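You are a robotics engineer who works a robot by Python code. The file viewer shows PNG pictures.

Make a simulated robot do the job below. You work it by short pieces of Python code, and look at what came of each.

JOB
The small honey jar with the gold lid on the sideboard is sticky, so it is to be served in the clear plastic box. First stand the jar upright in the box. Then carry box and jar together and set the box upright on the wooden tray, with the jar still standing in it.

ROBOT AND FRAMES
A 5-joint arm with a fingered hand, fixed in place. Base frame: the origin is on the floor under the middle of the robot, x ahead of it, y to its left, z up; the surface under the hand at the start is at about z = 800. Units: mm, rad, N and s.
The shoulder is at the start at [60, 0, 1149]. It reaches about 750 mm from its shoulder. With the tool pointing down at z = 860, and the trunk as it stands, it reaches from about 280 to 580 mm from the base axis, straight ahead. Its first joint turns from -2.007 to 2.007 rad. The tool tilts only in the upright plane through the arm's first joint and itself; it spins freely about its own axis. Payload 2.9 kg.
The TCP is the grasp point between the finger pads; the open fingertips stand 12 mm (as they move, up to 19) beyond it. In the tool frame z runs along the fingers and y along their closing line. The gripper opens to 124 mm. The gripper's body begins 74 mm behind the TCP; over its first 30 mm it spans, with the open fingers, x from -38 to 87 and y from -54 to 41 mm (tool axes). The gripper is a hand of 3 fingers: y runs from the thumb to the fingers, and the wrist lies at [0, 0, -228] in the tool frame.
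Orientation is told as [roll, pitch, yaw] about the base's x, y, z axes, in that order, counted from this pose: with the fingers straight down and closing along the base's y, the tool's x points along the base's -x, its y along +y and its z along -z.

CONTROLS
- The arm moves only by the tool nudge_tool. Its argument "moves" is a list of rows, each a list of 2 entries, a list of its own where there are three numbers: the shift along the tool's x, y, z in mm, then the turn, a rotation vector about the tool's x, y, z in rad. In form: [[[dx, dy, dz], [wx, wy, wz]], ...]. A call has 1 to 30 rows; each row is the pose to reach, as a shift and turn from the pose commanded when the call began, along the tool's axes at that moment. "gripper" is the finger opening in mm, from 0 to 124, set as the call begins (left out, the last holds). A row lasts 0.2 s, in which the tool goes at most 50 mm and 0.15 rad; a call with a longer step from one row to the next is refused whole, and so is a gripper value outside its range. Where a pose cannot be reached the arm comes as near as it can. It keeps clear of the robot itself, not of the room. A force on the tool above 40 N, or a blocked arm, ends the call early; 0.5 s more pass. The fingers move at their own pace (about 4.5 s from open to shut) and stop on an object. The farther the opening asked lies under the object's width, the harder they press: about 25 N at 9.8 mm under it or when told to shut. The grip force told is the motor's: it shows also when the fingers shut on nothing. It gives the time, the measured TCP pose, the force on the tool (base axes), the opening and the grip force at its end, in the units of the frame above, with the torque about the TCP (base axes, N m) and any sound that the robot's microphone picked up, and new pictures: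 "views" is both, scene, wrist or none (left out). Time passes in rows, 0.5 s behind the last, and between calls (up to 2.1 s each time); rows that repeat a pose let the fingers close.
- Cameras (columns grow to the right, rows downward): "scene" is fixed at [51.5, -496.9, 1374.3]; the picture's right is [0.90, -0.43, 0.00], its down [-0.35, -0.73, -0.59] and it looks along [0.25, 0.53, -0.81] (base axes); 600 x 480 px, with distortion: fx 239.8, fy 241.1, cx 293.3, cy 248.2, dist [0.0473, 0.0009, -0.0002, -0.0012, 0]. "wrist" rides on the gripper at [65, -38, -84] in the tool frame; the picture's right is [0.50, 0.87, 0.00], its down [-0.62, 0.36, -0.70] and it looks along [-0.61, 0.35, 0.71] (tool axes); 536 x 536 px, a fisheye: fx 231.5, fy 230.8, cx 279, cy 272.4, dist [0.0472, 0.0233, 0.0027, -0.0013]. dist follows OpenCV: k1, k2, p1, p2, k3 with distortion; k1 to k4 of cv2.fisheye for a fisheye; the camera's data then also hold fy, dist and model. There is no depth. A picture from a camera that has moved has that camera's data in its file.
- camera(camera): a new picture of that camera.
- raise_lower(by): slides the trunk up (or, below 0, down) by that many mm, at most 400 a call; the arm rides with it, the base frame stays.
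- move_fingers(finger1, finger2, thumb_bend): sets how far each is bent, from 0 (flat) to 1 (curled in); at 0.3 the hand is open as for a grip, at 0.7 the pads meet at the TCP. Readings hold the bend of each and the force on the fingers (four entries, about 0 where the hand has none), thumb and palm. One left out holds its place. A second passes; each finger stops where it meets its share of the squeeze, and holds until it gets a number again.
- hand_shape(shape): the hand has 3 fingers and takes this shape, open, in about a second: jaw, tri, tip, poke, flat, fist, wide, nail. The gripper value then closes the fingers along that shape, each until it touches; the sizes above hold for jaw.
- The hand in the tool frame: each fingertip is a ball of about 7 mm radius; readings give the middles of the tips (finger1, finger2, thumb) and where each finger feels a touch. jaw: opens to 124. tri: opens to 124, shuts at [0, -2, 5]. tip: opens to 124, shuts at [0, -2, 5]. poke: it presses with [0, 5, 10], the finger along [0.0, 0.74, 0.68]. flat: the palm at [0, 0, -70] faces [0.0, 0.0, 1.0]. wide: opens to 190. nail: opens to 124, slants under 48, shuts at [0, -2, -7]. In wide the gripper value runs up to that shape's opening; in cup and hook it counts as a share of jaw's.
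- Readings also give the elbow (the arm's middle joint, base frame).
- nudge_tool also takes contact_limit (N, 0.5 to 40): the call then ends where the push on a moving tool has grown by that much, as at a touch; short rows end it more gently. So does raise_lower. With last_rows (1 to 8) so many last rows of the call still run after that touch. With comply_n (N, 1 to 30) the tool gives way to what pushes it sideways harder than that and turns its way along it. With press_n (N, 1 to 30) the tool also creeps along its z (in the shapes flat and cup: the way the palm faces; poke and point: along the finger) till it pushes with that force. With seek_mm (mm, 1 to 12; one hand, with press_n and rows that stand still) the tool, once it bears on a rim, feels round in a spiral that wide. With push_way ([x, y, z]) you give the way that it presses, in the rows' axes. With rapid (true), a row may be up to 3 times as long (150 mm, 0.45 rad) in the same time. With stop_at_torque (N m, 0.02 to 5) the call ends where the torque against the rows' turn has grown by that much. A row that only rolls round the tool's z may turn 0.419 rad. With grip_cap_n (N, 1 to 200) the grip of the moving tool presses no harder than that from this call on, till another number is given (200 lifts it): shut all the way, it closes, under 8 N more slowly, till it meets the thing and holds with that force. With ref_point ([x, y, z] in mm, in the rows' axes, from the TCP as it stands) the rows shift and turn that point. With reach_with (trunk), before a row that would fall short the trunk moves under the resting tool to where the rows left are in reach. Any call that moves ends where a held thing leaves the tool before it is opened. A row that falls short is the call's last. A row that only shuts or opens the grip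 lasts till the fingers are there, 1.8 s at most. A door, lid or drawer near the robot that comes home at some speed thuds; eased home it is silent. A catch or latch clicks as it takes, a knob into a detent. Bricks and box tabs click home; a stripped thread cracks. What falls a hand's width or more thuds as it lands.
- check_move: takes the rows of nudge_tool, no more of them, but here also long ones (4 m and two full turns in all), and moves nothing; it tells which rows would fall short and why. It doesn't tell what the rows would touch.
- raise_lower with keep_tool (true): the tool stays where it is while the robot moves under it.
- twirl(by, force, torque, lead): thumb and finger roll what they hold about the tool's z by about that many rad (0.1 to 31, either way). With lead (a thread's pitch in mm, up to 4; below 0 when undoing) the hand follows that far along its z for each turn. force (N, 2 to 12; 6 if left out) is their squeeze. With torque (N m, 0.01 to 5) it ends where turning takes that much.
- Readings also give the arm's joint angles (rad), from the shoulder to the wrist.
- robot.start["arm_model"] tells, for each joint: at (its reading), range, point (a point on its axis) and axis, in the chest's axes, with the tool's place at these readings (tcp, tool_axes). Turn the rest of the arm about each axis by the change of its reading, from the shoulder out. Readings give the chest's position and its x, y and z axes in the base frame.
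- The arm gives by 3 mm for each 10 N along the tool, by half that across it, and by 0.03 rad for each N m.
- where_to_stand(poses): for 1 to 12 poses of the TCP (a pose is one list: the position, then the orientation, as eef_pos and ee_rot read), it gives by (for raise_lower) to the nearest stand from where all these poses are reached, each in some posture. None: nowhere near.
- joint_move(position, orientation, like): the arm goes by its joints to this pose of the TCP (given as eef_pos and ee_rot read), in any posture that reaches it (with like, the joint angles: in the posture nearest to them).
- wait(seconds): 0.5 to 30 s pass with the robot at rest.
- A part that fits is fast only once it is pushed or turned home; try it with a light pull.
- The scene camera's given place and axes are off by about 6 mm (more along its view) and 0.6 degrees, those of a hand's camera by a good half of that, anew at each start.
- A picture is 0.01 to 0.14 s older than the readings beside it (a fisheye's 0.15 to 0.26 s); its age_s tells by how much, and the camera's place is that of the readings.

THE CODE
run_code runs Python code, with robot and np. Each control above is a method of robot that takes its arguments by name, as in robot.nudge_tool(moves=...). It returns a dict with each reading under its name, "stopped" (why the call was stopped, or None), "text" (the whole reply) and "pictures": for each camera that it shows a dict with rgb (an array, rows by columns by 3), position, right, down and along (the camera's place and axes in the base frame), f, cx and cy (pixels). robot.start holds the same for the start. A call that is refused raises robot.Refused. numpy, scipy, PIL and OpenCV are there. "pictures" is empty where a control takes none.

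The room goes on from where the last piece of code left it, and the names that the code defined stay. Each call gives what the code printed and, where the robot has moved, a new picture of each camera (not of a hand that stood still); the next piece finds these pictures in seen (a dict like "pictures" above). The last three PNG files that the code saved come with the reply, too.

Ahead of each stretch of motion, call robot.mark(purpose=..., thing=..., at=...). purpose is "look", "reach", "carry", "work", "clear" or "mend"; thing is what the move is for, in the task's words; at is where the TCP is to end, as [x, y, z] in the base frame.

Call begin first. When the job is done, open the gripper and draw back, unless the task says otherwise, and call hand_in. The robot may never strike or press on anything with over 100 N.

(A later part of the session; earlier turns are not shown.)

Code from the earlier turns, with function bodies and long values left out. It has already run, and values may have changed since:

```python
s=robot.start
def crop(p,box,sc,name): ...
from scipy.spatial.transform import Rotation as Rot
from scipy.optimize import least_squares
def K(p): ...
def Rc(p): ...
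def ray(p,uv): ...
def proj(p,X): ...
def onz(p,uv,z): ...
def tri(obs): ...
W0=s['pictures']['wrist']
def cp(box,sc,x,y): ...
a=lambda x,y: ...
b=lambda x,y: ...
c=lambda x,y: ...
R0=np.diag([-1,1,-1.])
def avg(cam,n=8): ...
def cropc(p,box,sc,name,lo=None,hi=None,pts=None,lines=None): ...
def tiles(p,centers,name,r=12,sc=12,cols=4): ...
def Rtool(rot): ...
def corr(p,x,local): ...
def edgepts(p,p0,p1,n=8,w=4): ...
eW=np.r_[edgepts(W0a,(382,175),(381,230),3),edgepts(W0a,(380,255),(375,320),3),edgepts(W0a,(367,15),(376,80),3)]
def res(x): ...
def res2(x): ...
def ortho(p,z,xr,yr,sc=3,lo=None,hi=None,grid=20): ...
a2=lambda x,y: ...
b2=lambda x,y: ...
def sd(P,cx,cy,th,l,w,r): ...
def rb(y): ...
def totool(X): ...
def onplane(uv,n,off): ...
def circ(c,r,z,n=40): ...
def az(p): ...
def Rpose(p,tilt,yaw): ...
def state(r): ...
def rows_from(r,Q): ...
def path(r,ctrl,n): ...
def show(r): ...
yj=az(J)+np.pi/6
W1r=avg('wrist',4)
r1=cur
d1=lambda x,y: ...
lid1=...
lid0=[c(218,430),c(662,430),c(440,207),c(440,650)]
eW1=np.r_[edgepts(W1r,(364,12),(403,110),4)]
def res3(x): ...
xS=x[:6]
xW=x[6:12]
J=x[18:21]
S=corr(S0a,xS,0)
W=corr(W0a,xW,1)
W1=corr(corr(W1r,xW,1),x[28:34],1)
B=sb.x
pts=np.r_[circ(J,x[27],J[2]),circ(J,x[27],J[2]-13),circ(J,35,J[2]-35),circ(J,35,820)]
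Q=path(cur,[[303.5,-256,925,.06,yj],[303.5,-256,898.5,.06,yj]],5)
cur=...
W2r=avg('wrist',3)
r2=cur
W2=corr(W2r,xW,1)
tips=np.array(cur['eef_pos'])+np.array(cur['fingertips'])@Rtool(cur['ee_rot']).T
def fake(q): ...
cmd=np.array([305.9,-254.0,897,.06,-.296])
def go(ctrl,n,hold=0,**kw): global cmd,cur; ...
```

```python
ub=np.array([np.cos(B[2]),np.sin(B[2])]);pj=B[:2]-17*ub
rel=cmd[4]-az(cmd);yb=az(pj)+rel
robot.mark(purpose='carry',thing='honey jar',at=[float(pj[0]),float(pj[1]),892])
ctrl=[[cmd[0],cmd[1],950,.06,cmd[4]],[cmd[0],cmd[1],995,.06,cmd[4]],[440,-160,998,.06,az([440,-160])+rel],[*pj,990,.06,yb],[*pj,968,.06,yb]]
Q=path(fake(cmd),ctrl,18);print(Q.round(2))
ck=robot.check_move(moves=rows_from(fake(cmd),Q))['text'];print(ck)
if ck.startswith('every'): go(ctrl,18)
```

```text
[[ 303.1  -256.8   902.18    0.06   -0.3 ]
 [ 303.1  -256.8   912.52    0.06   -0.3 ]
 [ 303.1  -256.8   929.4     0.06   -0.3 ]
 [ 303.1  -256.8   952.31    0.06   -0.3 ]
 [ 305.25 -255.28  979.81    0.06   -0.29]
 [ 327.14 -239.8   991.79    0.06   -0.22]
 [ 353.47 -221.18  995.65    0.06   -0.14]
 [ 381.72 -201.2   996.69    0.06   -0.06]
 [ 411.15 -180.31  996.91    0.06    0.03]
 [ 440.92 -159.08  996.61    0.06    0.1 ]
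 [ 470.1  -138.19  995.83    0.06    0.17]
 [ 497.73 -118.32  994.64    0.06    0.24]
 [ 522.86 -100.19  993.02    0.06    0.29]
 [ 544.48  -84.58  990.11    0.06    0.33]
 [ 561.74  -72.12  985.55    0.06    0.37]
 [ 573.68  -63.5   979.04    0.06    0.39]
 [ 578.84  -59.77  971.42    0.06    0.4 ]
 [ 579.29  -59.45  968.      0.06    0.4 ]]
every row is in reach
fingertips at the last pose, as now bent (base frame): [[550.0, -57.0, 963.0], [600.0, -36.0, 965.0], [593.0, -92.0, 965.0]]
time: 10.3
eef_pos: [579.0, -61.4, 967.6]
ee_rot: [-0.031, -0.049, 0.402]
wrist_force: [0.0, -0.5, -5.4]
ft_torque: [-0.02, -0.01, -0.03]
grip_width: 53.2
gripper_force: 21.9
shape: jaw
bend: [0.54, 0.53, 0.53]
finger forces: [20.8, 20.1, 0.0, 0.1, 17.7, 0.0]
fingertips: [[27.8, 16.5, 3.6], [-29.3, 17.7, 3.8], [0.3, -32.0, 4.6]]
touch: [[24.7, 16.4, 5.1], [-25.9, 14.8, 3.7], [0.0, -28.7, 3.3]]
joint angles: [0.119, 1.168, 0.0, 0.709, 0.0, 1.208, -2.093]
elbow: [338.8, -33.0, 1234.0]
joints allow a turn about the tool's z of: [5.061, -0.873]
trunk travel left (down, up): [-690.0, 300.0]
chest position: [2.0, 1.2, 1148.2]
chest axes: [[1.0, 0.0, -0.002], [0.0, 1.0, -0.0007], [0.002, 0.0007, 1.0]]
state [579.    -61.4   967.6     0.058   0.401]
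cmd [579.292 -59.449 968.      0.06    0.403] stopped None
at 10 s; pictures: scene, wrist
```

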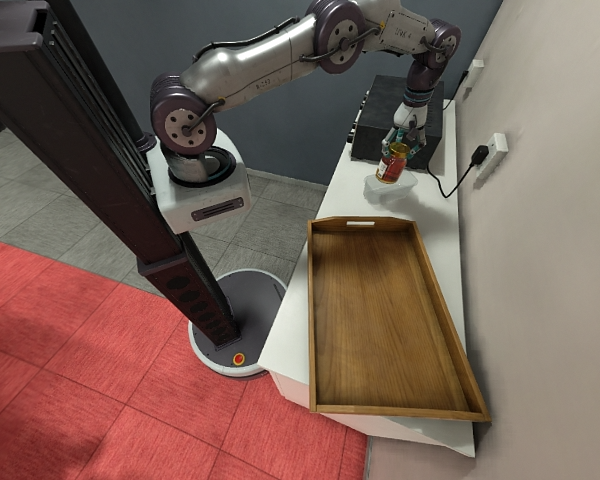

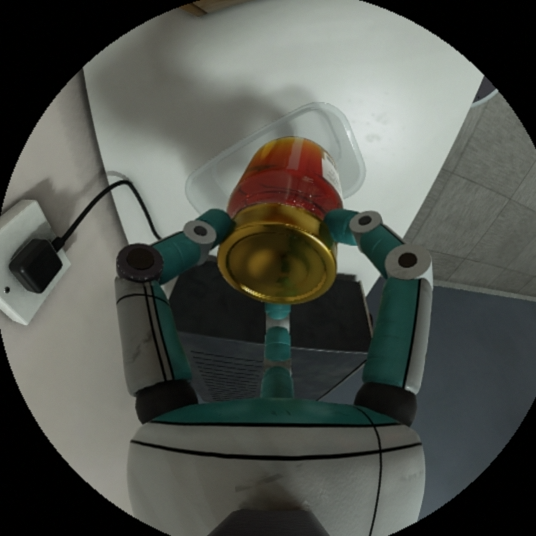

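```python
W3r=avg('wrist',8);r3=cur;W3=corr(W3r,xW,1);S3=corr(avg('scene',6),xS,0)
def tcp_from_cam(p,r): return p['position']-Rtool(r['ee_rot'])@[65,-37.5,-84]
print(tcp_from_cam(W3r,cur),(W3r['position']-cur['eef_pos'])@Rtool(cur['ee_rot']))
def rrect(cx,cy,th,l,w,r,z,n=6):
    o=[]
    for k,(a_,b_) in enumerate([(1,1),(-1,1),(-1,-1),(1,-1)]):
        for t in np.linspace(k*np.pi/2,(k+1)*np.pi/2,n): o.append([a_*(l/2-r)+r*np.cos(t),b_*(w/2-r)+r*np.sin(t)])
    for t in np.linspace(-1,1,10): o+= [[t*(l/2-r),w/2],[t*(l/2-r),-w/2]]
    for t in np.linspace(-1,1,5): o+= [[l/2,t*(w/2-r)],[-l/2,t*(w/2-r)]]
    o=np.array(o)@np.array([[np.cos(th),np.sin(th)],[-np.sin(th),np.cos(th)]])+[cx,cy]
    return np.c_[o,np.full(len(o),z)]
T=tcp_from_cam(W3r,cur)
jp=np.r_[circ(T,28.3,T[2]+4.7),circ(T,35,T[2]-30),circ(T,35,T[2]-79)]
cropc(W3,(170,85,385,310),5,'a.png',pts=np.r_[rrect(*B[:7]),jp])
cropc(W3,(170,85,385,250),6,'b.png',70,200)
cropc(S3,(350,130,430,220),11,'c.png',pts=np.r_[rrect(*B[:7]),jp])
```

```text
[581.237 -62.169 968.064] [ 63.222 -39.094 -84.328]
at 10 s; pictures: a.png, b.png, c.png
```

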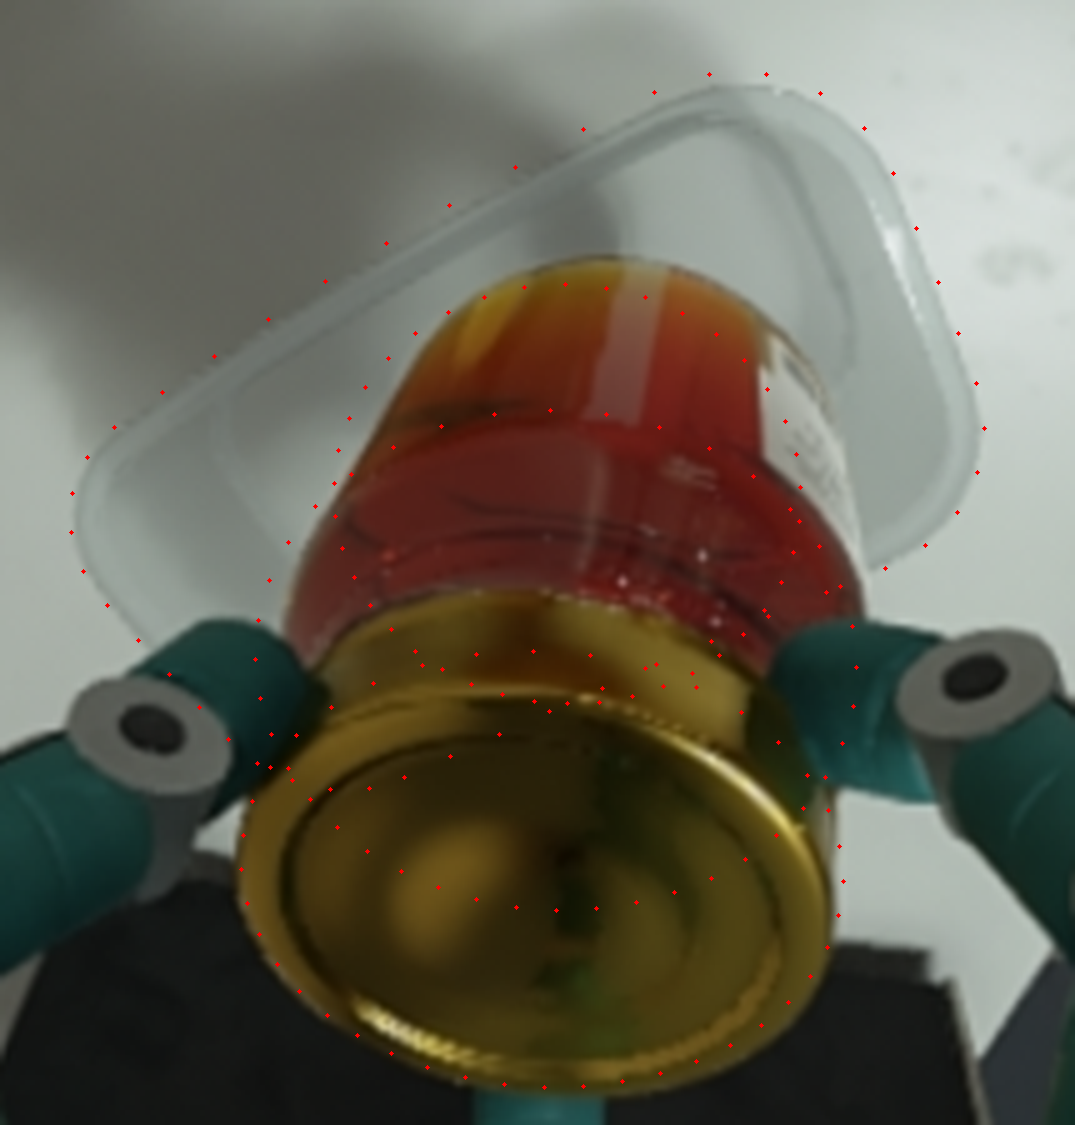

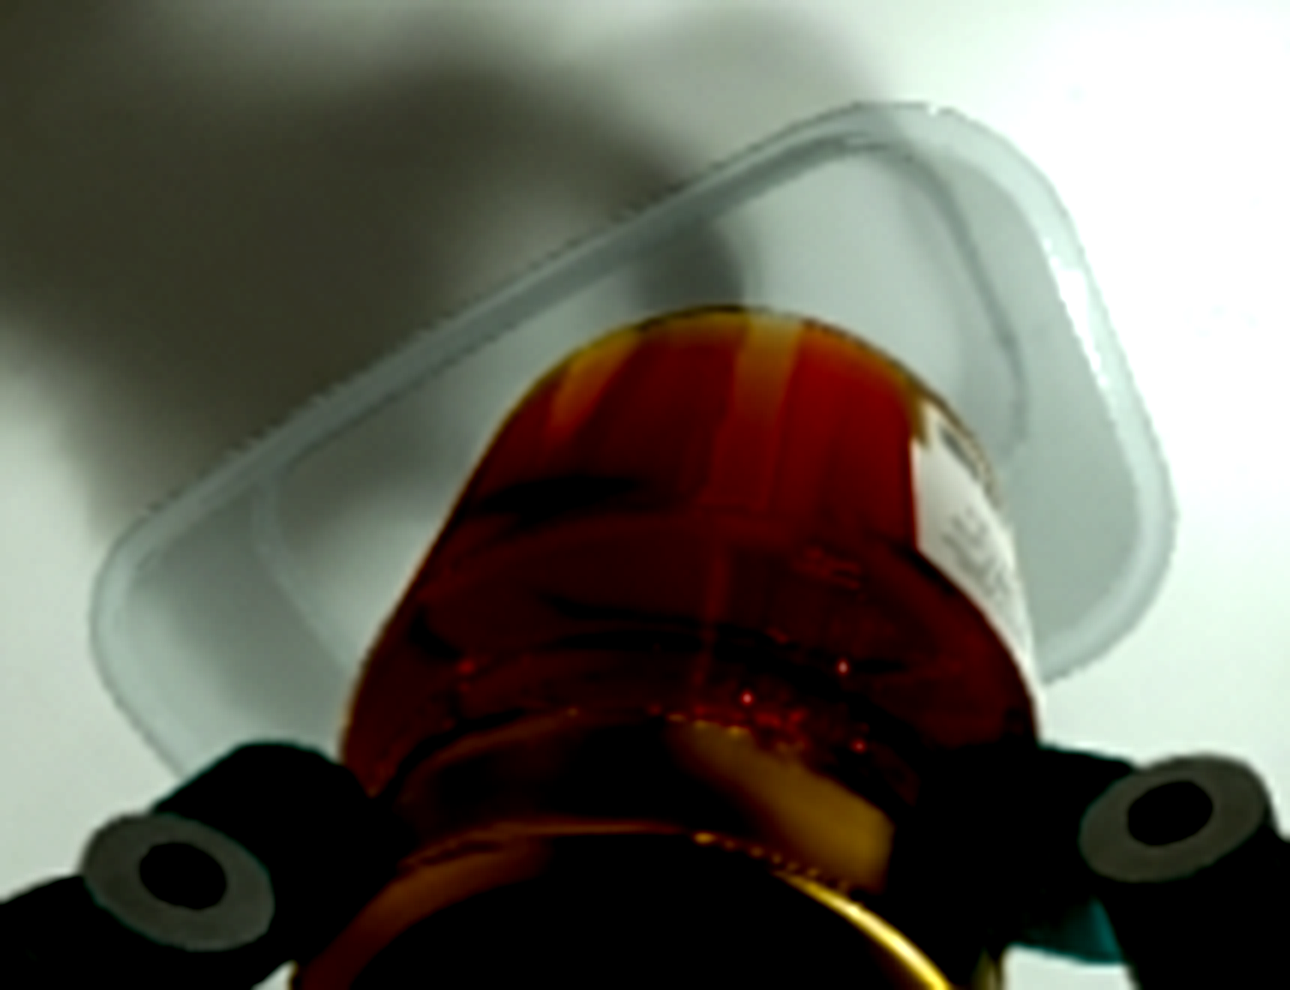

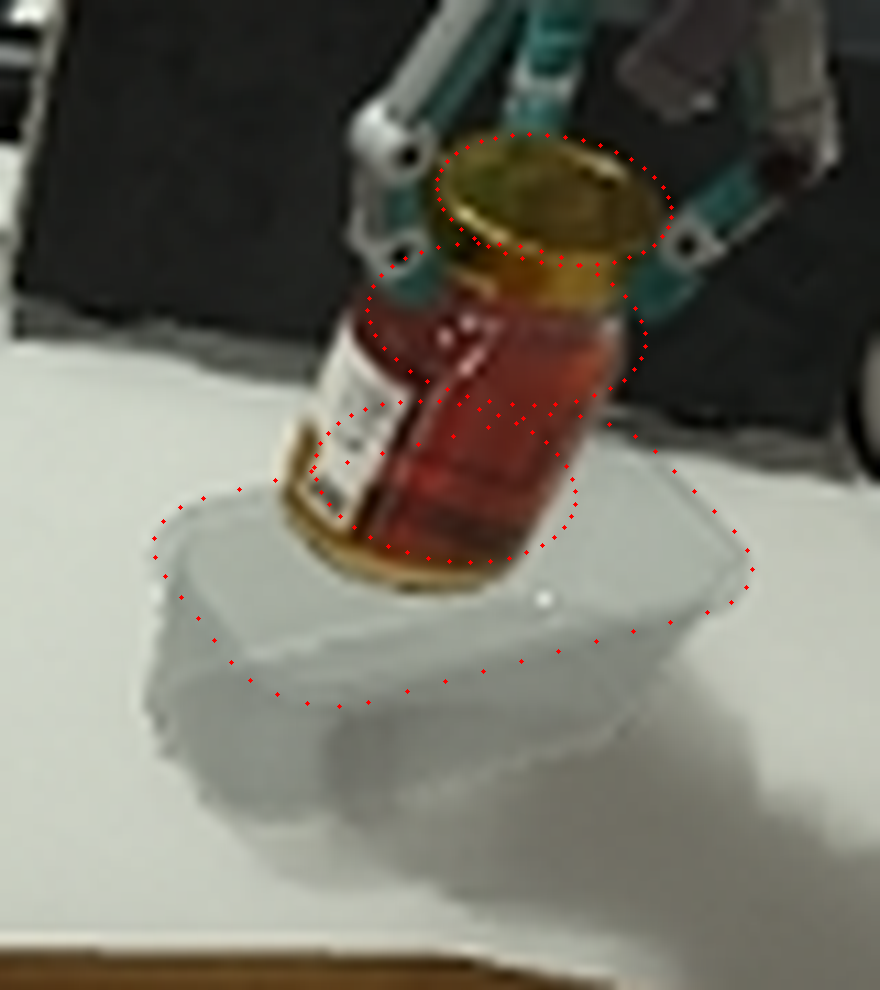

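```python
e2=lambda x,y:cp((170,120),5,x,y);e3=lambda x,y:cp((170,85),5,x,y);f3=lambda x,y:cp((170,85),6,x,y);g3=lambda x,y:cp((350,130),11,x,y);g0=lambda x,y:cp((320,230),16,x,y)
sil2=[e2(*q) for q in [(235,470),(252,378),(297,293),(338,207),(400,126),(480,83),(560,68),(640,84),(722,140),(780,218),(815,320),(842,410)]]
sil1=[d1(*q) for q in [(128,500),(160,360),(243,208),(330,125),(450,80),(560,108),(650,180),(715,285),(762,440)]]
sil3=[e3(*q) for q in [(285,620),(310,545),(362,455),(420,350),(480,290),(550,262),(620,255),(700,277),(770,325),(820,385),(846,470),(861,560),(866,610)]]
silS3=[g3(*q) for q in [(345,315),(310,390),(281,470),(295,530),(360,580),(430,594),(500,580),(550,510),(590,430),(622,350)]]
silS0=[g0(*q) for q in [(205,375),(175,490),(160,630),(200,770),(290,820),(380,832),(590,705),(635,590),(665,480)]]
lid2=[e2(*q) for q in [(208,670),(235,765),(320,840),(420,888),(540,912),(680,888),(780,820),(836,680),(520,447),(380,478),(680,492)]]
lid3=[e3(*q) for q in [(236,860),(265,950),(350,1032),(450,1078),(570,1096),(700,1072),(790,1010),(832,900),(500,685),(360,698),(680,730)]]
def body(P,top,ax,R,H,rc):
    d=P-top;h=-(d@ax);r=np.sqrt(np.maximum((d*d).sum(-1)-h*h,0))
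    lo=np.stack([r-(R-rc),h-(H-rc)],-1);up=np.stack([r-(R-14),(18+14)-h],-1)
    f=lambda q,k:np.linalg.norm(np.maximum(q,0),axis=-1)+np.minimum(q.max(-1),0)-k
    return np.maximum(f(lo,rc),f(up,14))
def silres(p,uv,top,ax,R,H,rc):
    D=ray(p,uv);t0=np.linalg.norm(top-p['position']);t=np.arange(t0-60,t0+140,.25)
    return body(p['position']+D[:,None,:]*t[None,:,None],top,ax,R,H,rc).min(1)
def lidres(p,uv,top,ax,R):
    D=ray(p,uv);t=((top-p['position'])@ax)/(D@ax);return np.linalg.norm(p['position']+D*t[:,None]-top,axis=1)-R
Z=np.array([0,0,1.])
def rj(y):
    R,H,rc,Rl=y[:4];t0=y[4:7];t3=y[7:10];ax=np.r_[y[10:12],1];ax/=np.linalg.norm(ax)
    return np.r_[silres(W2,sil2,t0,Z,R,H,rc),silres(W1,sil1,t0,Z,R,H,rc)*.5,silres(S,silS0,t0,Z,R,H,rc)*.3,lidres(W2,lid2,t0,Z,Rl),lidres(W1,lid1,t0,Z,Rl)*.5,lidres(W,lid0,t0,Z,Rl)*.5,
      silres(W3,sil3,t3,ax,R,H,rc),lidres(W3,lid3,t3,ax,Rl),silres(S3,silS3,t3+y[12:15],ax,R,H,rc)*.3,y[12:15]*.2,(rc-8)*.2]
sj=least_squares(rj,np.r_[35,94,8,28.3,J,T+[0,0,4.7],0.01,0.01,0.1,0.1,0.1],diff_step=1e-4,x_scale='jac');print(sj.x,sj.fun.round(1))
rim3=[f3(*q) for q in [(180,780),(115,695),(90,620),(110,545),(170,495),(300,408),(450,315),(600,230),(750,145),(830,110),(910,101),(980,123),(1045,180),(1095,270),(1140,380),(1173,480),(1170,560),(1125,630),(1055,678)]]
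in3=[f3(*q) for q in [(1045,640),(1110,590),(1138,520),(1100,400),(1050,275),(1010,195),(950,150),(125,610),(150,690),(300,437),(450,345),(600,258)]]
def rb2(y):
    return np.r_[rb(y[:9])*.4,sd(onz(W3,rim3,y[6])+[y[9],y[10],0],*y[:6]),y[9:11]*.4]
s3=least_squares(rb2,np.r_[B,0,0]);print(s3.x,s3.fun.round(1))
B3=s3.x[:9].copy();B3[:2]-=s3.x[9:11];print(B3, sd(onz(W3,in3,B3[6]),*B3[:6]).round(1))
ortho(W3,B3[6],(490,700),(-130,10),5,70,200,grid=10).save('a.png')
ortho(W3,802,(490,700),(-130,10),5,70,200,grid=10).save('b.png')
```

```text
[  34.703  100.848    7.791   28.259  302.933 -256.402  904.152  583.11
  -61.575  973.732    0.095   -0.015   -1.195    1.355    0.425] [-1.1 -0.2 -0.2  0.5  0.2 -0.3  0.1 -0.2 -0.7  0.4  0.4  0.1 -0.5  0.3
  0.1  0.2  0.9  0.3 -0.3  0.2 -0.  -0.   0.2 -0.4  0.6  0.1 -0.2  0.7
  0.6  0.3  0.2  0.5 -0.7 -0.5  0.7  0.6 -0.2 -0.1  0.4 -0.6 -0.3  0.1
  0.2 -0.  -0.3 -0.6 -0.8 -0.2  0.4  0.1  0.1  0.3 -0.4  0.3  0.1 -1.3
 -0.3 -0.3  0.4  0.5  0.3  0.3 -0.3 -0.7 -0.   0.4  0.4  0.1  0.1  0.
  0.2  0.4  0.2 -0.4 -0.7  0.2 -0.1  0.8 -0.3  0.2  0.4  0.1 -0.2 -0.
 -0.   0.3  0.4  0.2 -0.5 -0.2  0.3  0.1 -0. ]
[598.734 -59.337  -0.123 163.539  92.708  27.882 854.878 148.491  74.872
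   1.518   1.04 ] [ 0.7 -0.  -0.1  0.2  0.3  0.8  1.3 -0.3  0.2  0.9  0.1 -0.7  0.6 -0.3
  0.2  0.3  0.3  0.2  0.3  0.5  0.1  0.2 -0.   0.1 -0.4  0.1  0.6 -0.3
  0.3  0.7  0.6 -0.7 -0.   0.2  0.1 -0.2  1.1  0.2  0.1 -0.3 -0.   0.2
  0.3 -0.4  0.1 -0.6  1.1 -0.1 -0.8  0.2  0.7  0.3 -0.  -0.4 -0.7 -0.3
 -0.4  0.  -0.1 -0.5  0.2  0.4  0.1  0.1 -0.7 -0.8  0.6  0.4]
[597.216 -60.377  -0.123 163.539  92.708  27.882 854.878 148.491  74.872] [-7.7 -6.9 -5.8 -5.9 -5.7 -5.2 -4.9 -5.5 -7.2 -3.6 -3.9 -4. ]
at 10 s; pictures: a.png, b.png
```

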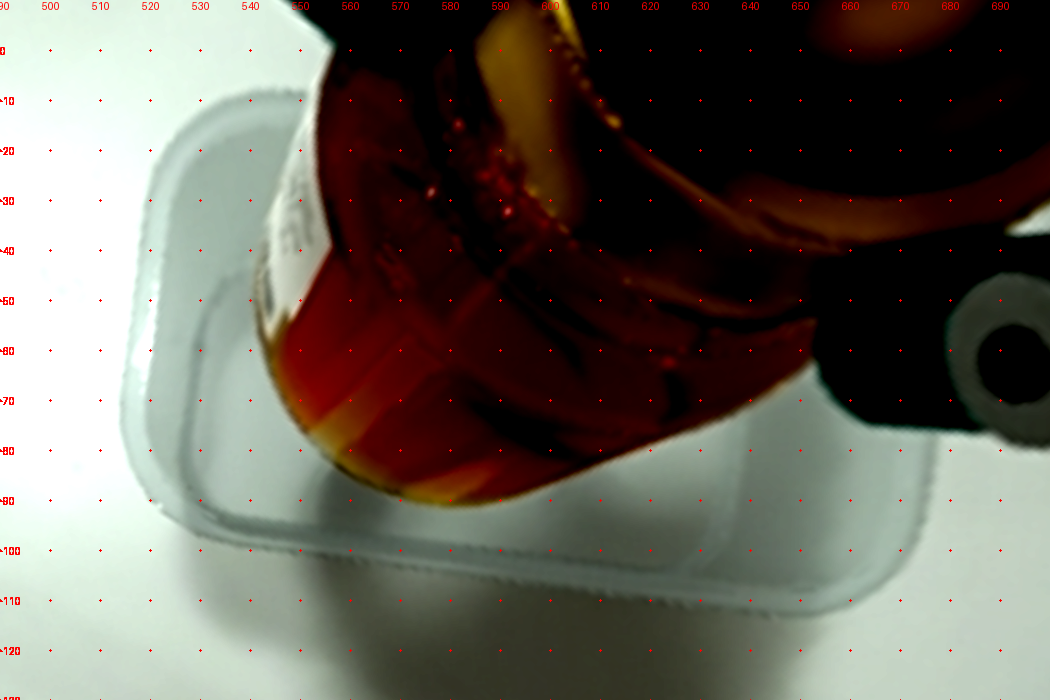

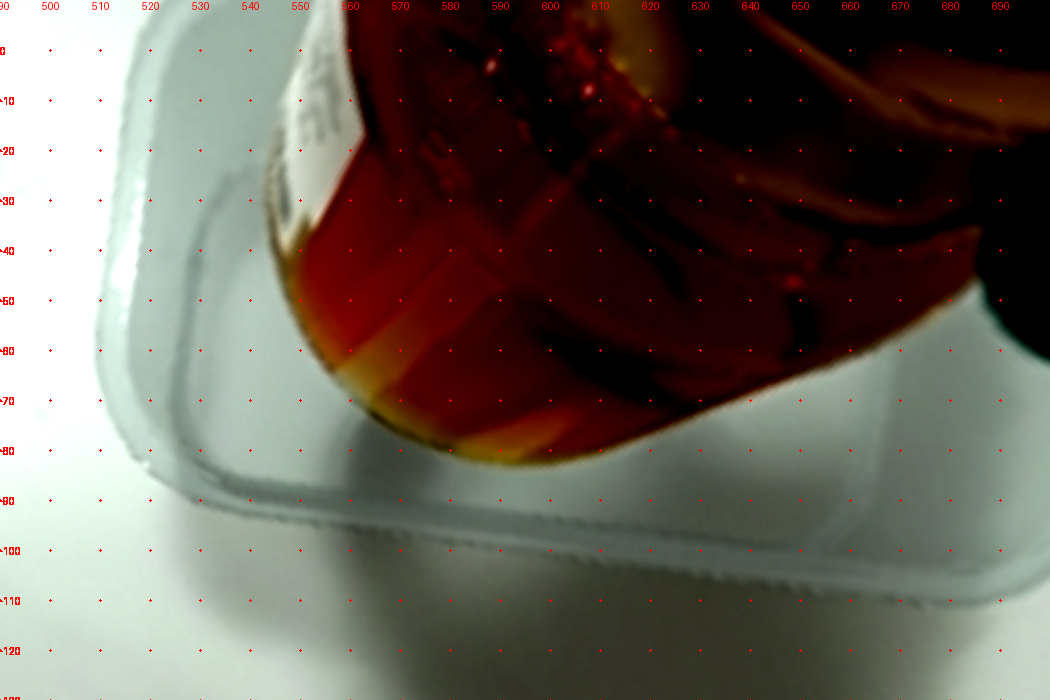

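```python
tg=np.array([594.9,-58.3]);yb=az(tg)+rel
robot.mark(purpose='carry',thing='honey jar',at=[595,-58,896])
ctrl=[[*tg,960,.15,yb],[*tg,950,.15,yb],[*tg,920,.15,yb]]
Q=path(fake(cmd),ctrl,8);print(Q.round(2))
ck=robot.check_move(moves=rows_from(fake(cmd),Q))['text'];print(ck)
if ck.startswith('every'): go(ctrl,8,contact_limit=5)
```

```text
[[580.77 -59.34 967.23   0.07   0.4 ]
 [584.96 -59.03 964.89   0.09   0.41]
 [591.05 -58.58 960.71   0.13   0.41]
 [594.9  -58.3  951.47   0.15   0.41]
 [594.9  -58.3  939.43   0.15   0.41]
 [594.9  -58.3  929.22   0.15   0.41]
 [594.9  -58.3  922.4    0.15   0.41]
 [594.9  -58.3  920.     0.15   0.41]]
every row is in reach
fingertips at the last pose, as now bent (base frame): [[566.0, -56.0, 912.0], [616.0, -33.0, 919.0], [609.0, -90.0, 919.0]]
time: 13.3
eef_pos: [596.3, -61.5, 920.4]
ee_rot: [-0.074, -0.129, 0.407]
wrist_force: [0.9, -0.3, -4.5]
ft_torque: [-0.02, -0.01, -0.03]
grip_width: 53.1
gripper_force: 21.8
shape: jaw
bend: [0.54, 0.53, 0.53]
finger forces: [21.0, 20.5, 0.0, 0.1, 17.9, 0.0]
fingertips: [[27.8, 16.5, 3.6], [-29.3, 17.7, 3.8], [0.3, -32.0, 4.6]]
touch: [[24.7, 15.7, 4.7], [-26.6, 15.0, 4.0], [0.0, -29.0, 4.4]]
joint angles: [0.115, 1.211, 0.0, 0.833, 0.0, 0.944, -2.089]
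elbow: [347.2, -32.0, 1217.9]
joints allow a turn about the tool's z of: [5.061, -0.873]
trunk travel left (down, up): [-690.0, 300.0]
chest position: [2.2, 1.2, 1148.2]
chest axes: [[1.0, 0.0, -0.0021], [0.0, 1.0, -0.0007], [0.0021, 0.0007, 1.0]]
state [596.3   -61.5   920.4     0.149   0.402]
cmd [594.9   -58.3   920.      0.15    0.409] stopped None
at 13 s; pictures: scene, wrist
```

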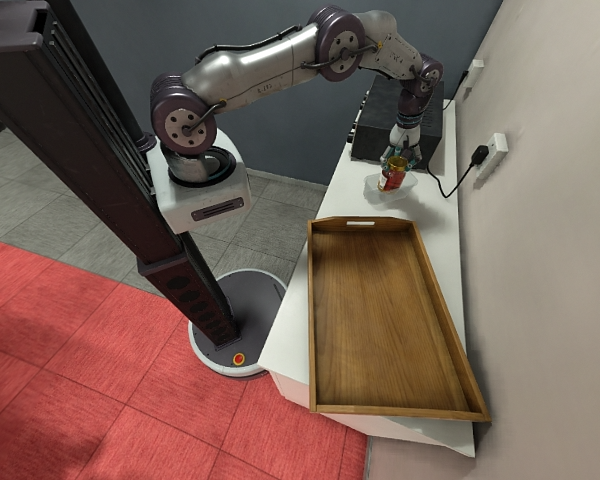

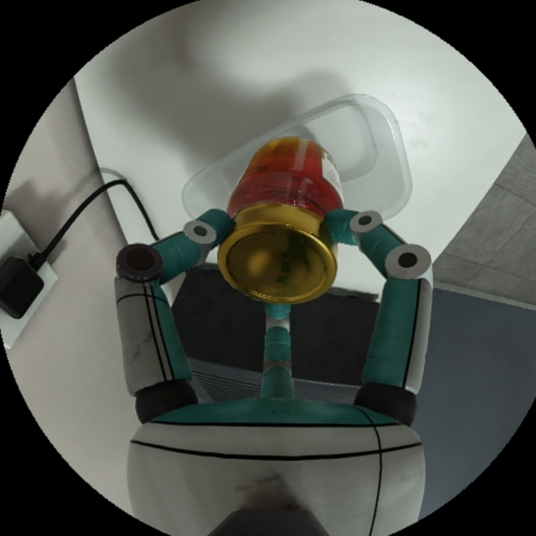

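```python
W4r=avg('wrist',6);r4=cur;W4=corr(W4r,xW,1)
top3=sj.x[7:10];ax3=np.r_[sj.x[10:12],1];ax3/=np.linalg.norm(ax3)
M=Rc(W4)@Rc(W3).T;top4=W4['position']+M@(top3-W3['position']);ax4=M@ax3
print(tcp_from_cam(W4r,cur),top4,ax4,top4-100*ax4)
cropc(W4,(170,80,425,260),5,'a.png',60,210,pts=rrect(*B3[:7]))
ortho(W4,B3[6],(490,700),(-130,10),5,70,200,grid=10).save('b.png')
```

```text
[595.372 -58.637 920.238] [597.021 -58.185 926.132] [ 0.001 -0.005  1.   ] [596.966 -57.675 826.133]
at 13 s; pictures: a.png, b.png
```

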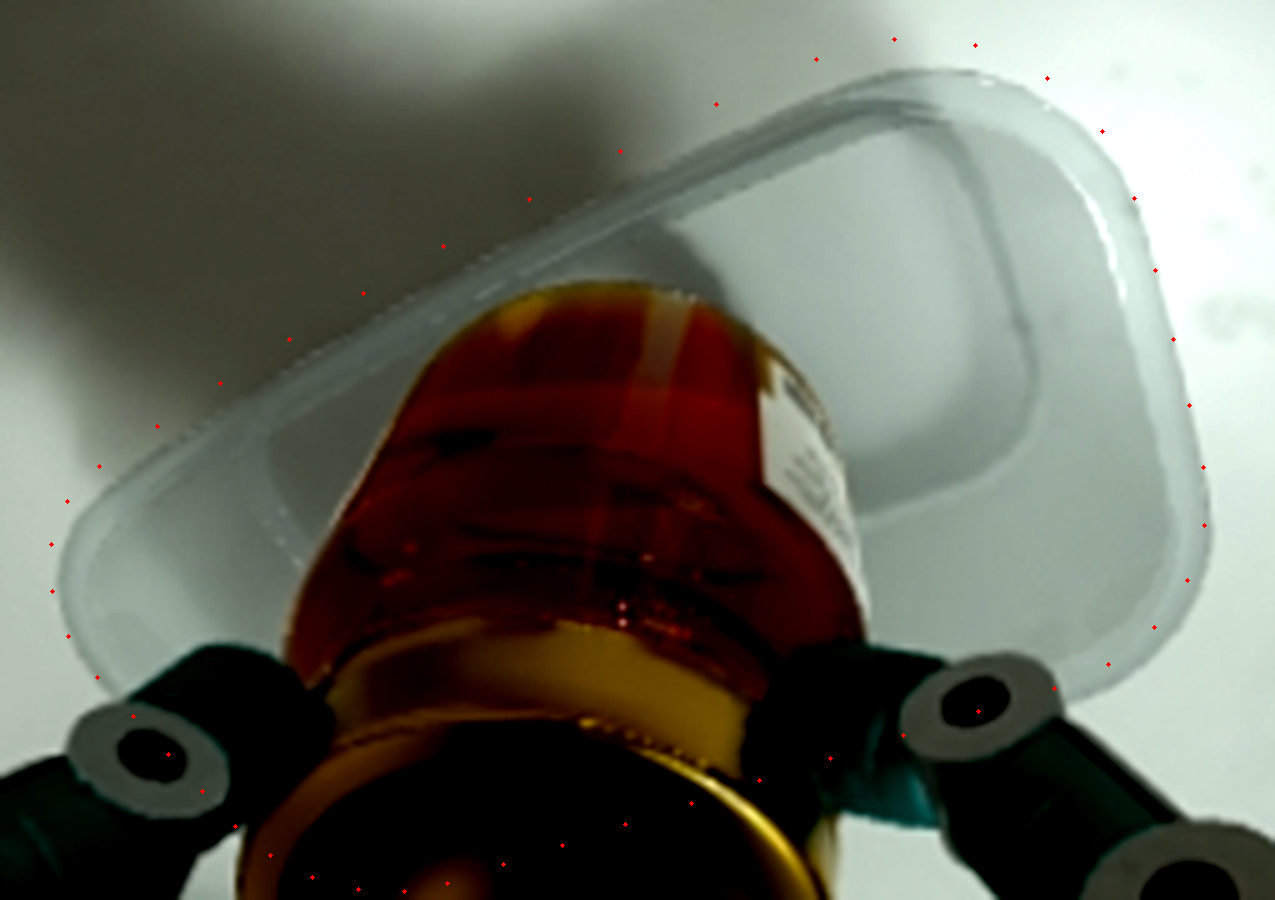

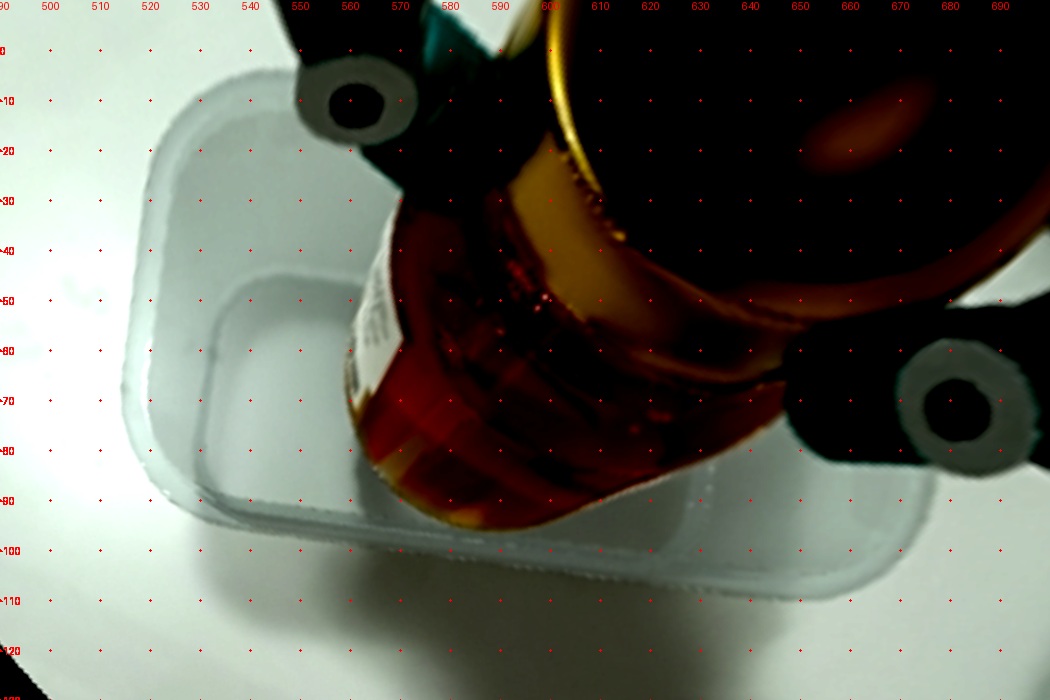

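```python
f=fake(cmd);Q=np.array([[cmd[0],cmd[1]+.3,z,.15,cmd[4]] for z in (915,910,905,901,898.5,896.5,895,893.5,892,890.5)])
cur=robot.nudge_tool(moves=rows_from(f,Q),contact_limit=5);show(cur);print(cur['stopped'])
```

```text
time: 14.9
eef_pos: [595.0, -59.0, 903.3]
ee_rot: [-0.074, -0.129, 0.407]
wrist_force: [-0.9, 0.2, -2.3]
ft_torque: [-0.03, -0.02, 0.01]
grip_width: 53.1
gripper_force: 21.6
shape: jaw
bend: [0.54, 0.53, 0.53]
finger forces: [20.9, 20.8, 0.1, 0.1, 18.0, 0.1]
fingertips: [[27.8, 16.5, 3.6], [-29.3, 17.7, 3.8], [0.3, -32.0, 4.6]]
touch: [[24.7, 16.6, 5.1], [-25.6, 15.5, 4.3], [0.0, -28.7, 4.0]]
joint angles: [0.112, 1.251, 0.0, 0.822, 0.0, 0.92, -2.087]
elbow: [345.4, -31.3, 1210.5]
joints allow a turn about the tool's z of: [5.061, -0.873]
trunk travel left (down, up): [-690.0, 300.0]
chest position: [1.8, 1.3, 1148.1]
chest axes: [[1.0, 0.0, -0.0018], [0.0, 1.0, -0.0007], [0.0018, 0.0007, 1.0]]
stopped in row 6: the force on the tool changed by as much as was asked; the commanded pose now lies on the row's line, as far along as the tool got
state [595.    -59.    903.3     0.149   0.402]
stopped in row 6: the force on the tool changed by as much as was asked; the commanded pose now lies on the row's line, as far along as the tool got
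at 15 s; pictures: scene, wrist
```

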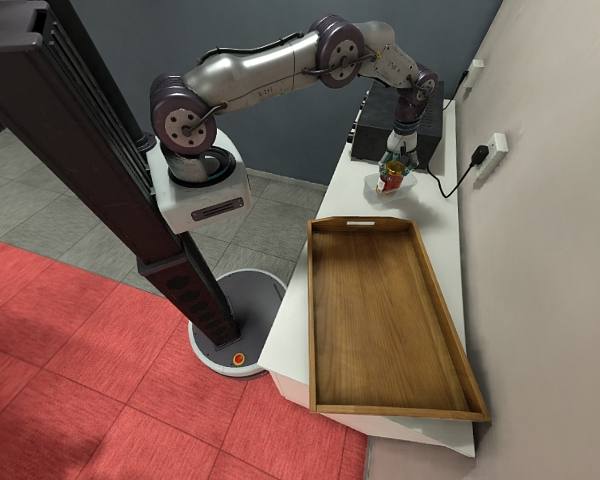

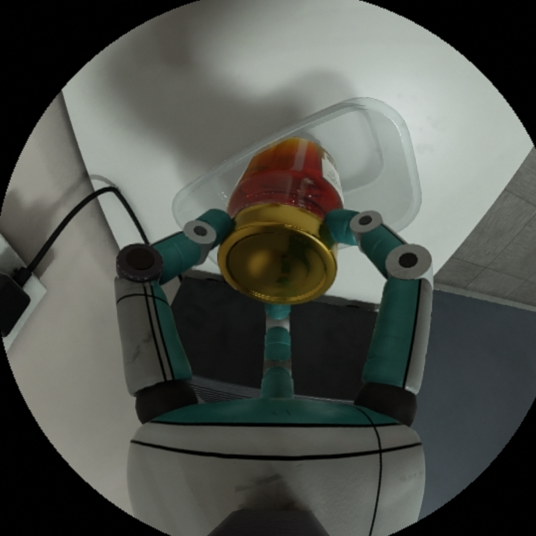

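```python
W5r=avg('wrist',6);r5=cur;W5=corr(W5r,xW,1);S5=corr(avg('scene',6),xS,0)
M=Rc(W5)@Rc(W3).T;top5=W5['position']+M@(top3-W3['position']);ax5=M@ax3
print(tcp_from_cam(W5r,cur),top5,ax5,top5-100*ax5)
am=s['arm_model']
def fk(r):
    Rm=np.eye(3);t=np.zeros(3)
    for a0,a1,pt,axx in zip(am['at'],r['joint angles'],am['point'],am['axis']):
        Rj=Rot.from_rotvec(np.array(axx)*(a1-a0)).as_matrix();pt=np.array(pt)
        t=t+Rm@(pt-Rj@pt);Rm=Rm@Rj
    return np.array(r['chest position'])+np.array(r['chest axes']).T@(Rm@am['tcp']+t)
for r in (s,r1,r2,r3,r4,r5): print(fk(r),r['eef_pos'])
cropc(W5,(160,80,435,260),5,'a.png',60,210,pts=rrect(*B3[:7]))
cropc(S5,(350,140,430,220),12,'b.png',pts=np.r_[rrect(*B3[:7]),circ(top5,28.3,top5[2]),circ(top5,34.7,top5[2]-93)])
tiles(W2,[(446,218),(470,243),(283,322),(5,195)],'c.png',r=25,sc=7)
```

```text
[594.672 -58.737 903.938] [596.075 -58.385 909.549] [ 0.003 -0.003  1.   ] [595.735 -58.071 809.55 ]
[ 371.332 -221.281 1058.001] [370.2, -220.8, 1056.8]
[ 300.21  -256.577  947.021] [299.7, -258.5, 946.5]
[ 306.661 -254.741  898.075] [306.7, -255.0, 898.0]
[579.287 -61.058 967.644] [579.0, -61.4, 967.6]
[595.67  -60.862 920.625] [596.3, -61.5, 920.4]
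[594.816 -59.091 902.769] [595.0, -59.0, 903.3]
at 15 s; pictures: a.png, b.png, c.png
```

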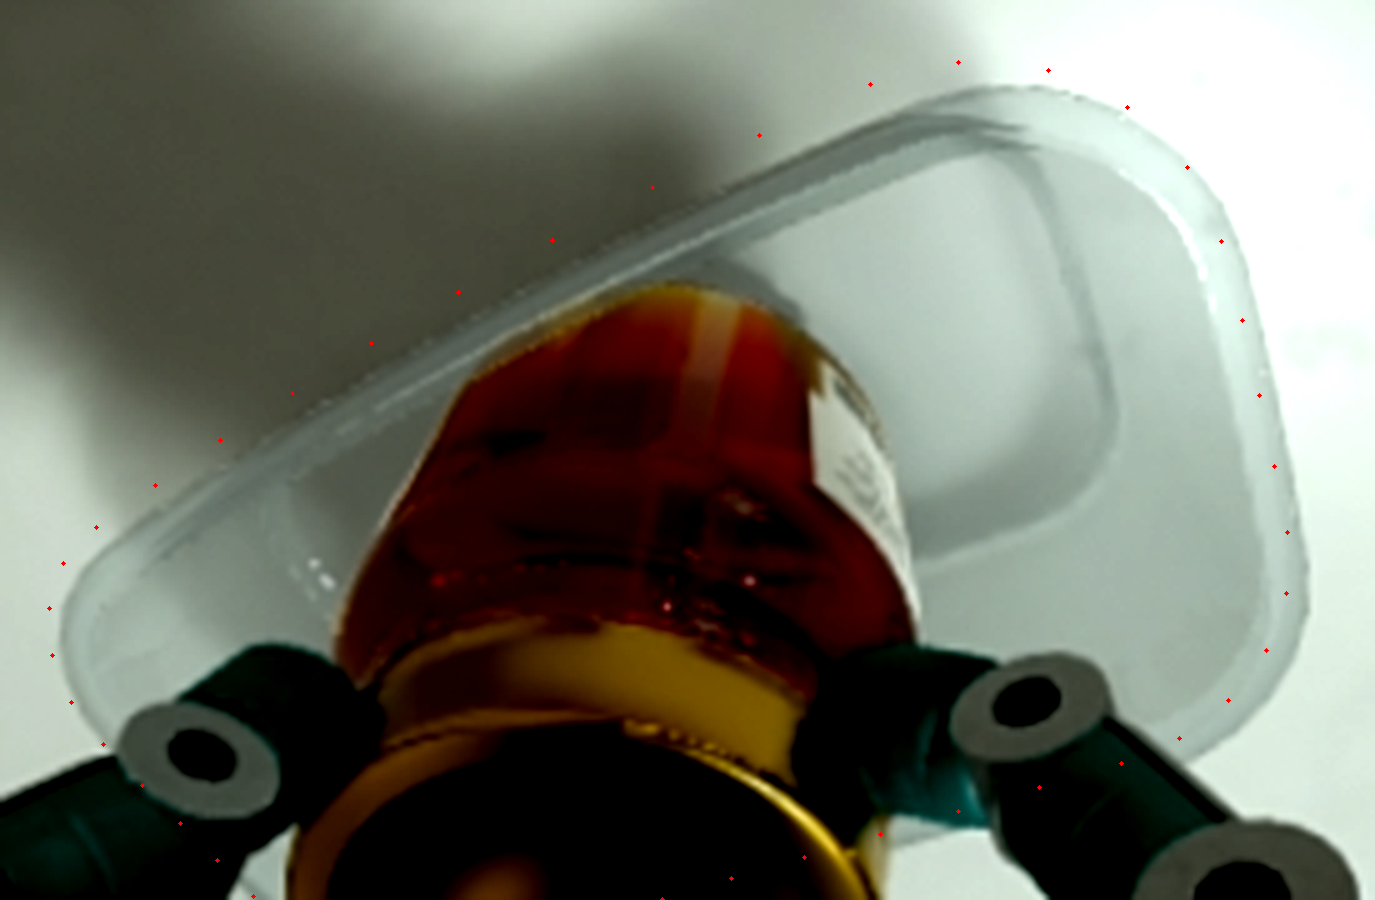

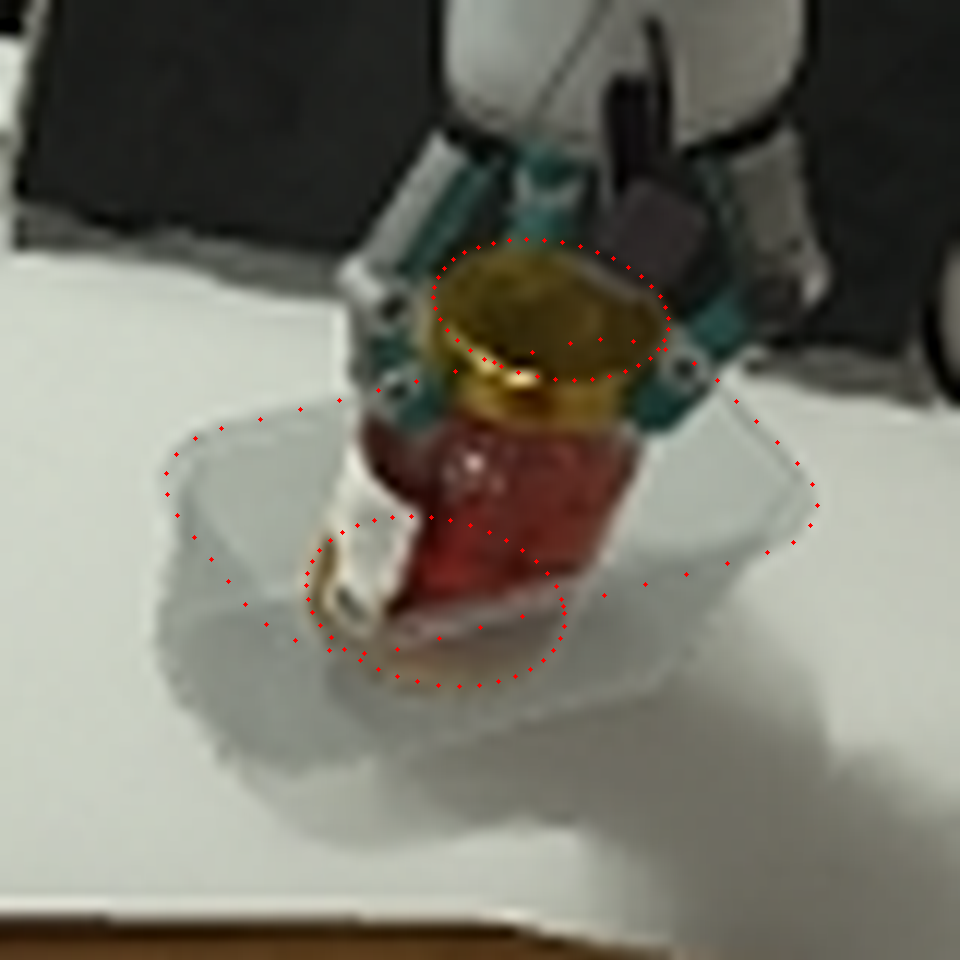

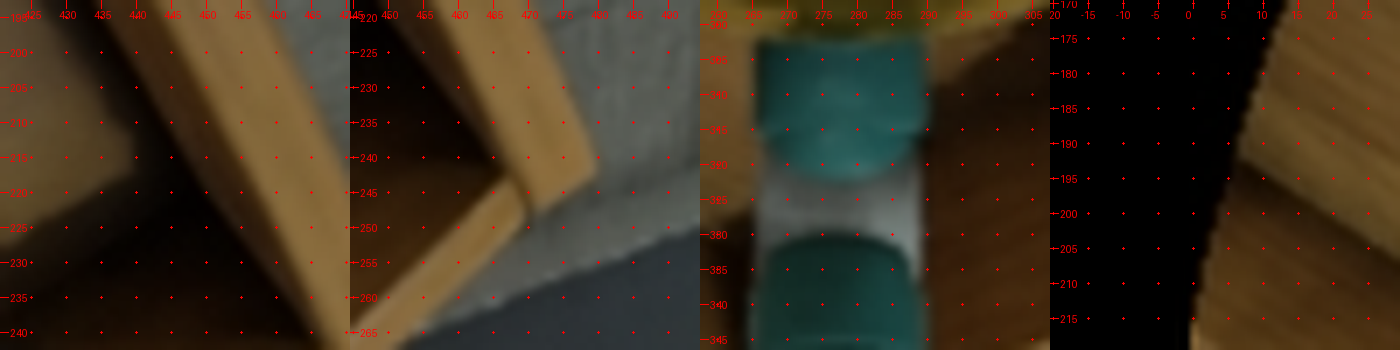

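```python
Ct=onz(W2,(468,243),839.4);print(Ct,tri([(W2,(480,242.3)),(W1,(451,215.7)),(W,(400.3,152.5))]))
for z in (795,800,805,810,815): print(z,onz(W2,(439.5,217),z))
E={'W':(W,eW),'W1':(W1,eW1),'W2':(W2,edgepts(W2,(386,22),(427,100),4,6)),'W3':(W3,edgepts(W3,(480,85),(415,200),5,6)),'W4':(W4,edgepts(W4,(520,140),(440,245),5,6)),'W5':(W5,edgepts(W5,(525,155),(445,250),5,6))}
for z in (795,800,805,810):
    print(z,{k:round(float(np.median(onz(p,e,z)@[1,-1,0])),1) for k,(p,e) in E.items()})
h5=lambda x,y:cp((160,80),5,x,y);h4=lambda x,y:cp((170,80),5,x,y)
rim5=[h5(*q) for q in [(105,740),(62,650),(80,575),(160,505),(300,412),(450,328),(600,250),(750,174),(900,112),(1030,86),(1130,116),(1210,195),(1250,300),(1280,430),(1308,570),(1290,670),(1200,760),(920,840)]]
rim4=[h4(*q) for q in [(115,690),(60,595),(80,515),(150,457),(300,360),(450,276),(600,198),(750,125),(850,85),(950,69),(1040,98),(1120,180),(1160,290),(1190,400),(1212,510),(1185,620),(1090,695)]]
bot5=[h5(*q) for q in [(940,562),(1050,515),(1105,470),(1113,400),(1085,290),(1050,190),(1010,152),(270,500),(290,580)]]
bot4=[h4(*q) for q in [(880,517),(970,482),(1025,435),(1033,370),(1010,270),(975,175),(940,132),(255,440),(275,530)]]
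bot3=[f3(*q) for q in [(1020,440),(1020,370),(985,270),(945,190),(900,148),(258,500),(285,590),(330,660)]]
def rb3(y):
    o4=np.r_[y[9:11],0];o5=np.r_[y[11:13],0];o3=np.r_[y[13:15],0];zb,lb,wb,rb_=y[15:19]
    return np.r_[rb(y[:9])*.3,sd(onz(W3,rim3,y[6])+o3,*y[:6]),sd(onz(W4,rim4,y[6])+o4,*y[:6]),sd(onz(W5,rim5,y[6])+o5,*y[:6]),y[9:15]*.3,
       sd(onz(W3,bot3,zb)+o3,*y[:3],lb,wb,rb_),sd(onz(W4,bot4,zb)+o4,*y[:3],lb,wb,rb_),sd(onz(W5,bot5,zb)+o5,*y[:3],lb,wb,rb_)]
s5=least_squares(rb3,np.r_[B3,np.zeros(6),805,135,65,15]);print(s5.x,s5.fun.round(1))
```

```text
[293.425 -89.186 839.4  ] (array([286.959, -81.76 , 842.132]), [0.89103517253464, 0.8284897659249295, 0.5982467147985158])
795 [298.475 -94.376 795.   ]
800 [296.613 -99.113 800.   ]
805 [ 294.751 -103.851  805.   ]
810 [ 292.889 -108.588  810.   ]
815 [ 291.027 -113.326  815.   ]
795 {'W': 383.0, 'W1': 383.6, 'W2': 383.7, 'W3': 381.1, 'W4': 377.1, 'W5': 377.5}
800 {'W': 385.6, 'W1': 386.0, 'W2': 386.8, 'W3': 386.5, 'W4': 384.0, 'W5': 385.0}
805 {'W': 388.3, 'W1': 388.4, 'W2': 389.9, 'W3': 391.8, 'W4': 390.9, 'W5': 392.5}
810 {'W': 390.9, 'W1': 390.8, 'W2': 393.1, 'W3': 397.2, 'W4': 397.9, 'W5': 400.0}
[596.786 -60.641  -0.128 161.543  91.406  26.594 856.908 144.902  71.879
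  -0.274  -2.786   1.202  -2.578   0.255   0.638 803.549 140.897  67.146
  19.863] [ 0.7 -0.  -0.2  0.1  0.2  0.6  1.1 -0.1  0.3  1.   0.4 -0.2  0.6 -0.1
  0.3  0.2  0.3  0.3  0.3  0.5  0.1  0.2 -0.   0.  -0.3  0.2  0.5 -0.1
  0.4  0.7  0.6 -0.4  0.   0.1  0.1 -0.1  0.9  0.1 -0.  -0.2 -0.1  0.2
  0.3 -0.3  0.1 -0.4  0.7  0.1 -0.9 -0.3  0.1 -0.1 -0.3 -0.5 -0.7 -0.2
 -0.4 -0.2 -0.3 -0.6  0.3  0.6  0.2 -0.  -0.8 -0.6 -1.3  0.1 -0.   0.2
  0.3 -0.  -0.1  0.  -0.3 -0.1 -0.3 -0.5 -0.   0.4  0.3  0.3 -0.3  0.
  0.3 -0.1  0.4  0.6  0.1 -0.1  0.1 -0.3  0.  -0.  -0.3 -0.1  0.1  0.5
  1.1  1.3 -0.1 -0.1 -0.8  0.4 -0.8  0.1  0.2 -0.2 -1.   0.3  0.4  1.7
  0.1 -0.1  1.6  0.5 -0.2 -0.4 -1.8 -0.5 -0.3  0.5 -0.6 -1.   0.4 -1.
  0.2 -0.7  0.1  0.5  0.4 -0.3  1.5]
at 15 s; pictures: none, as the robot has not moved
```

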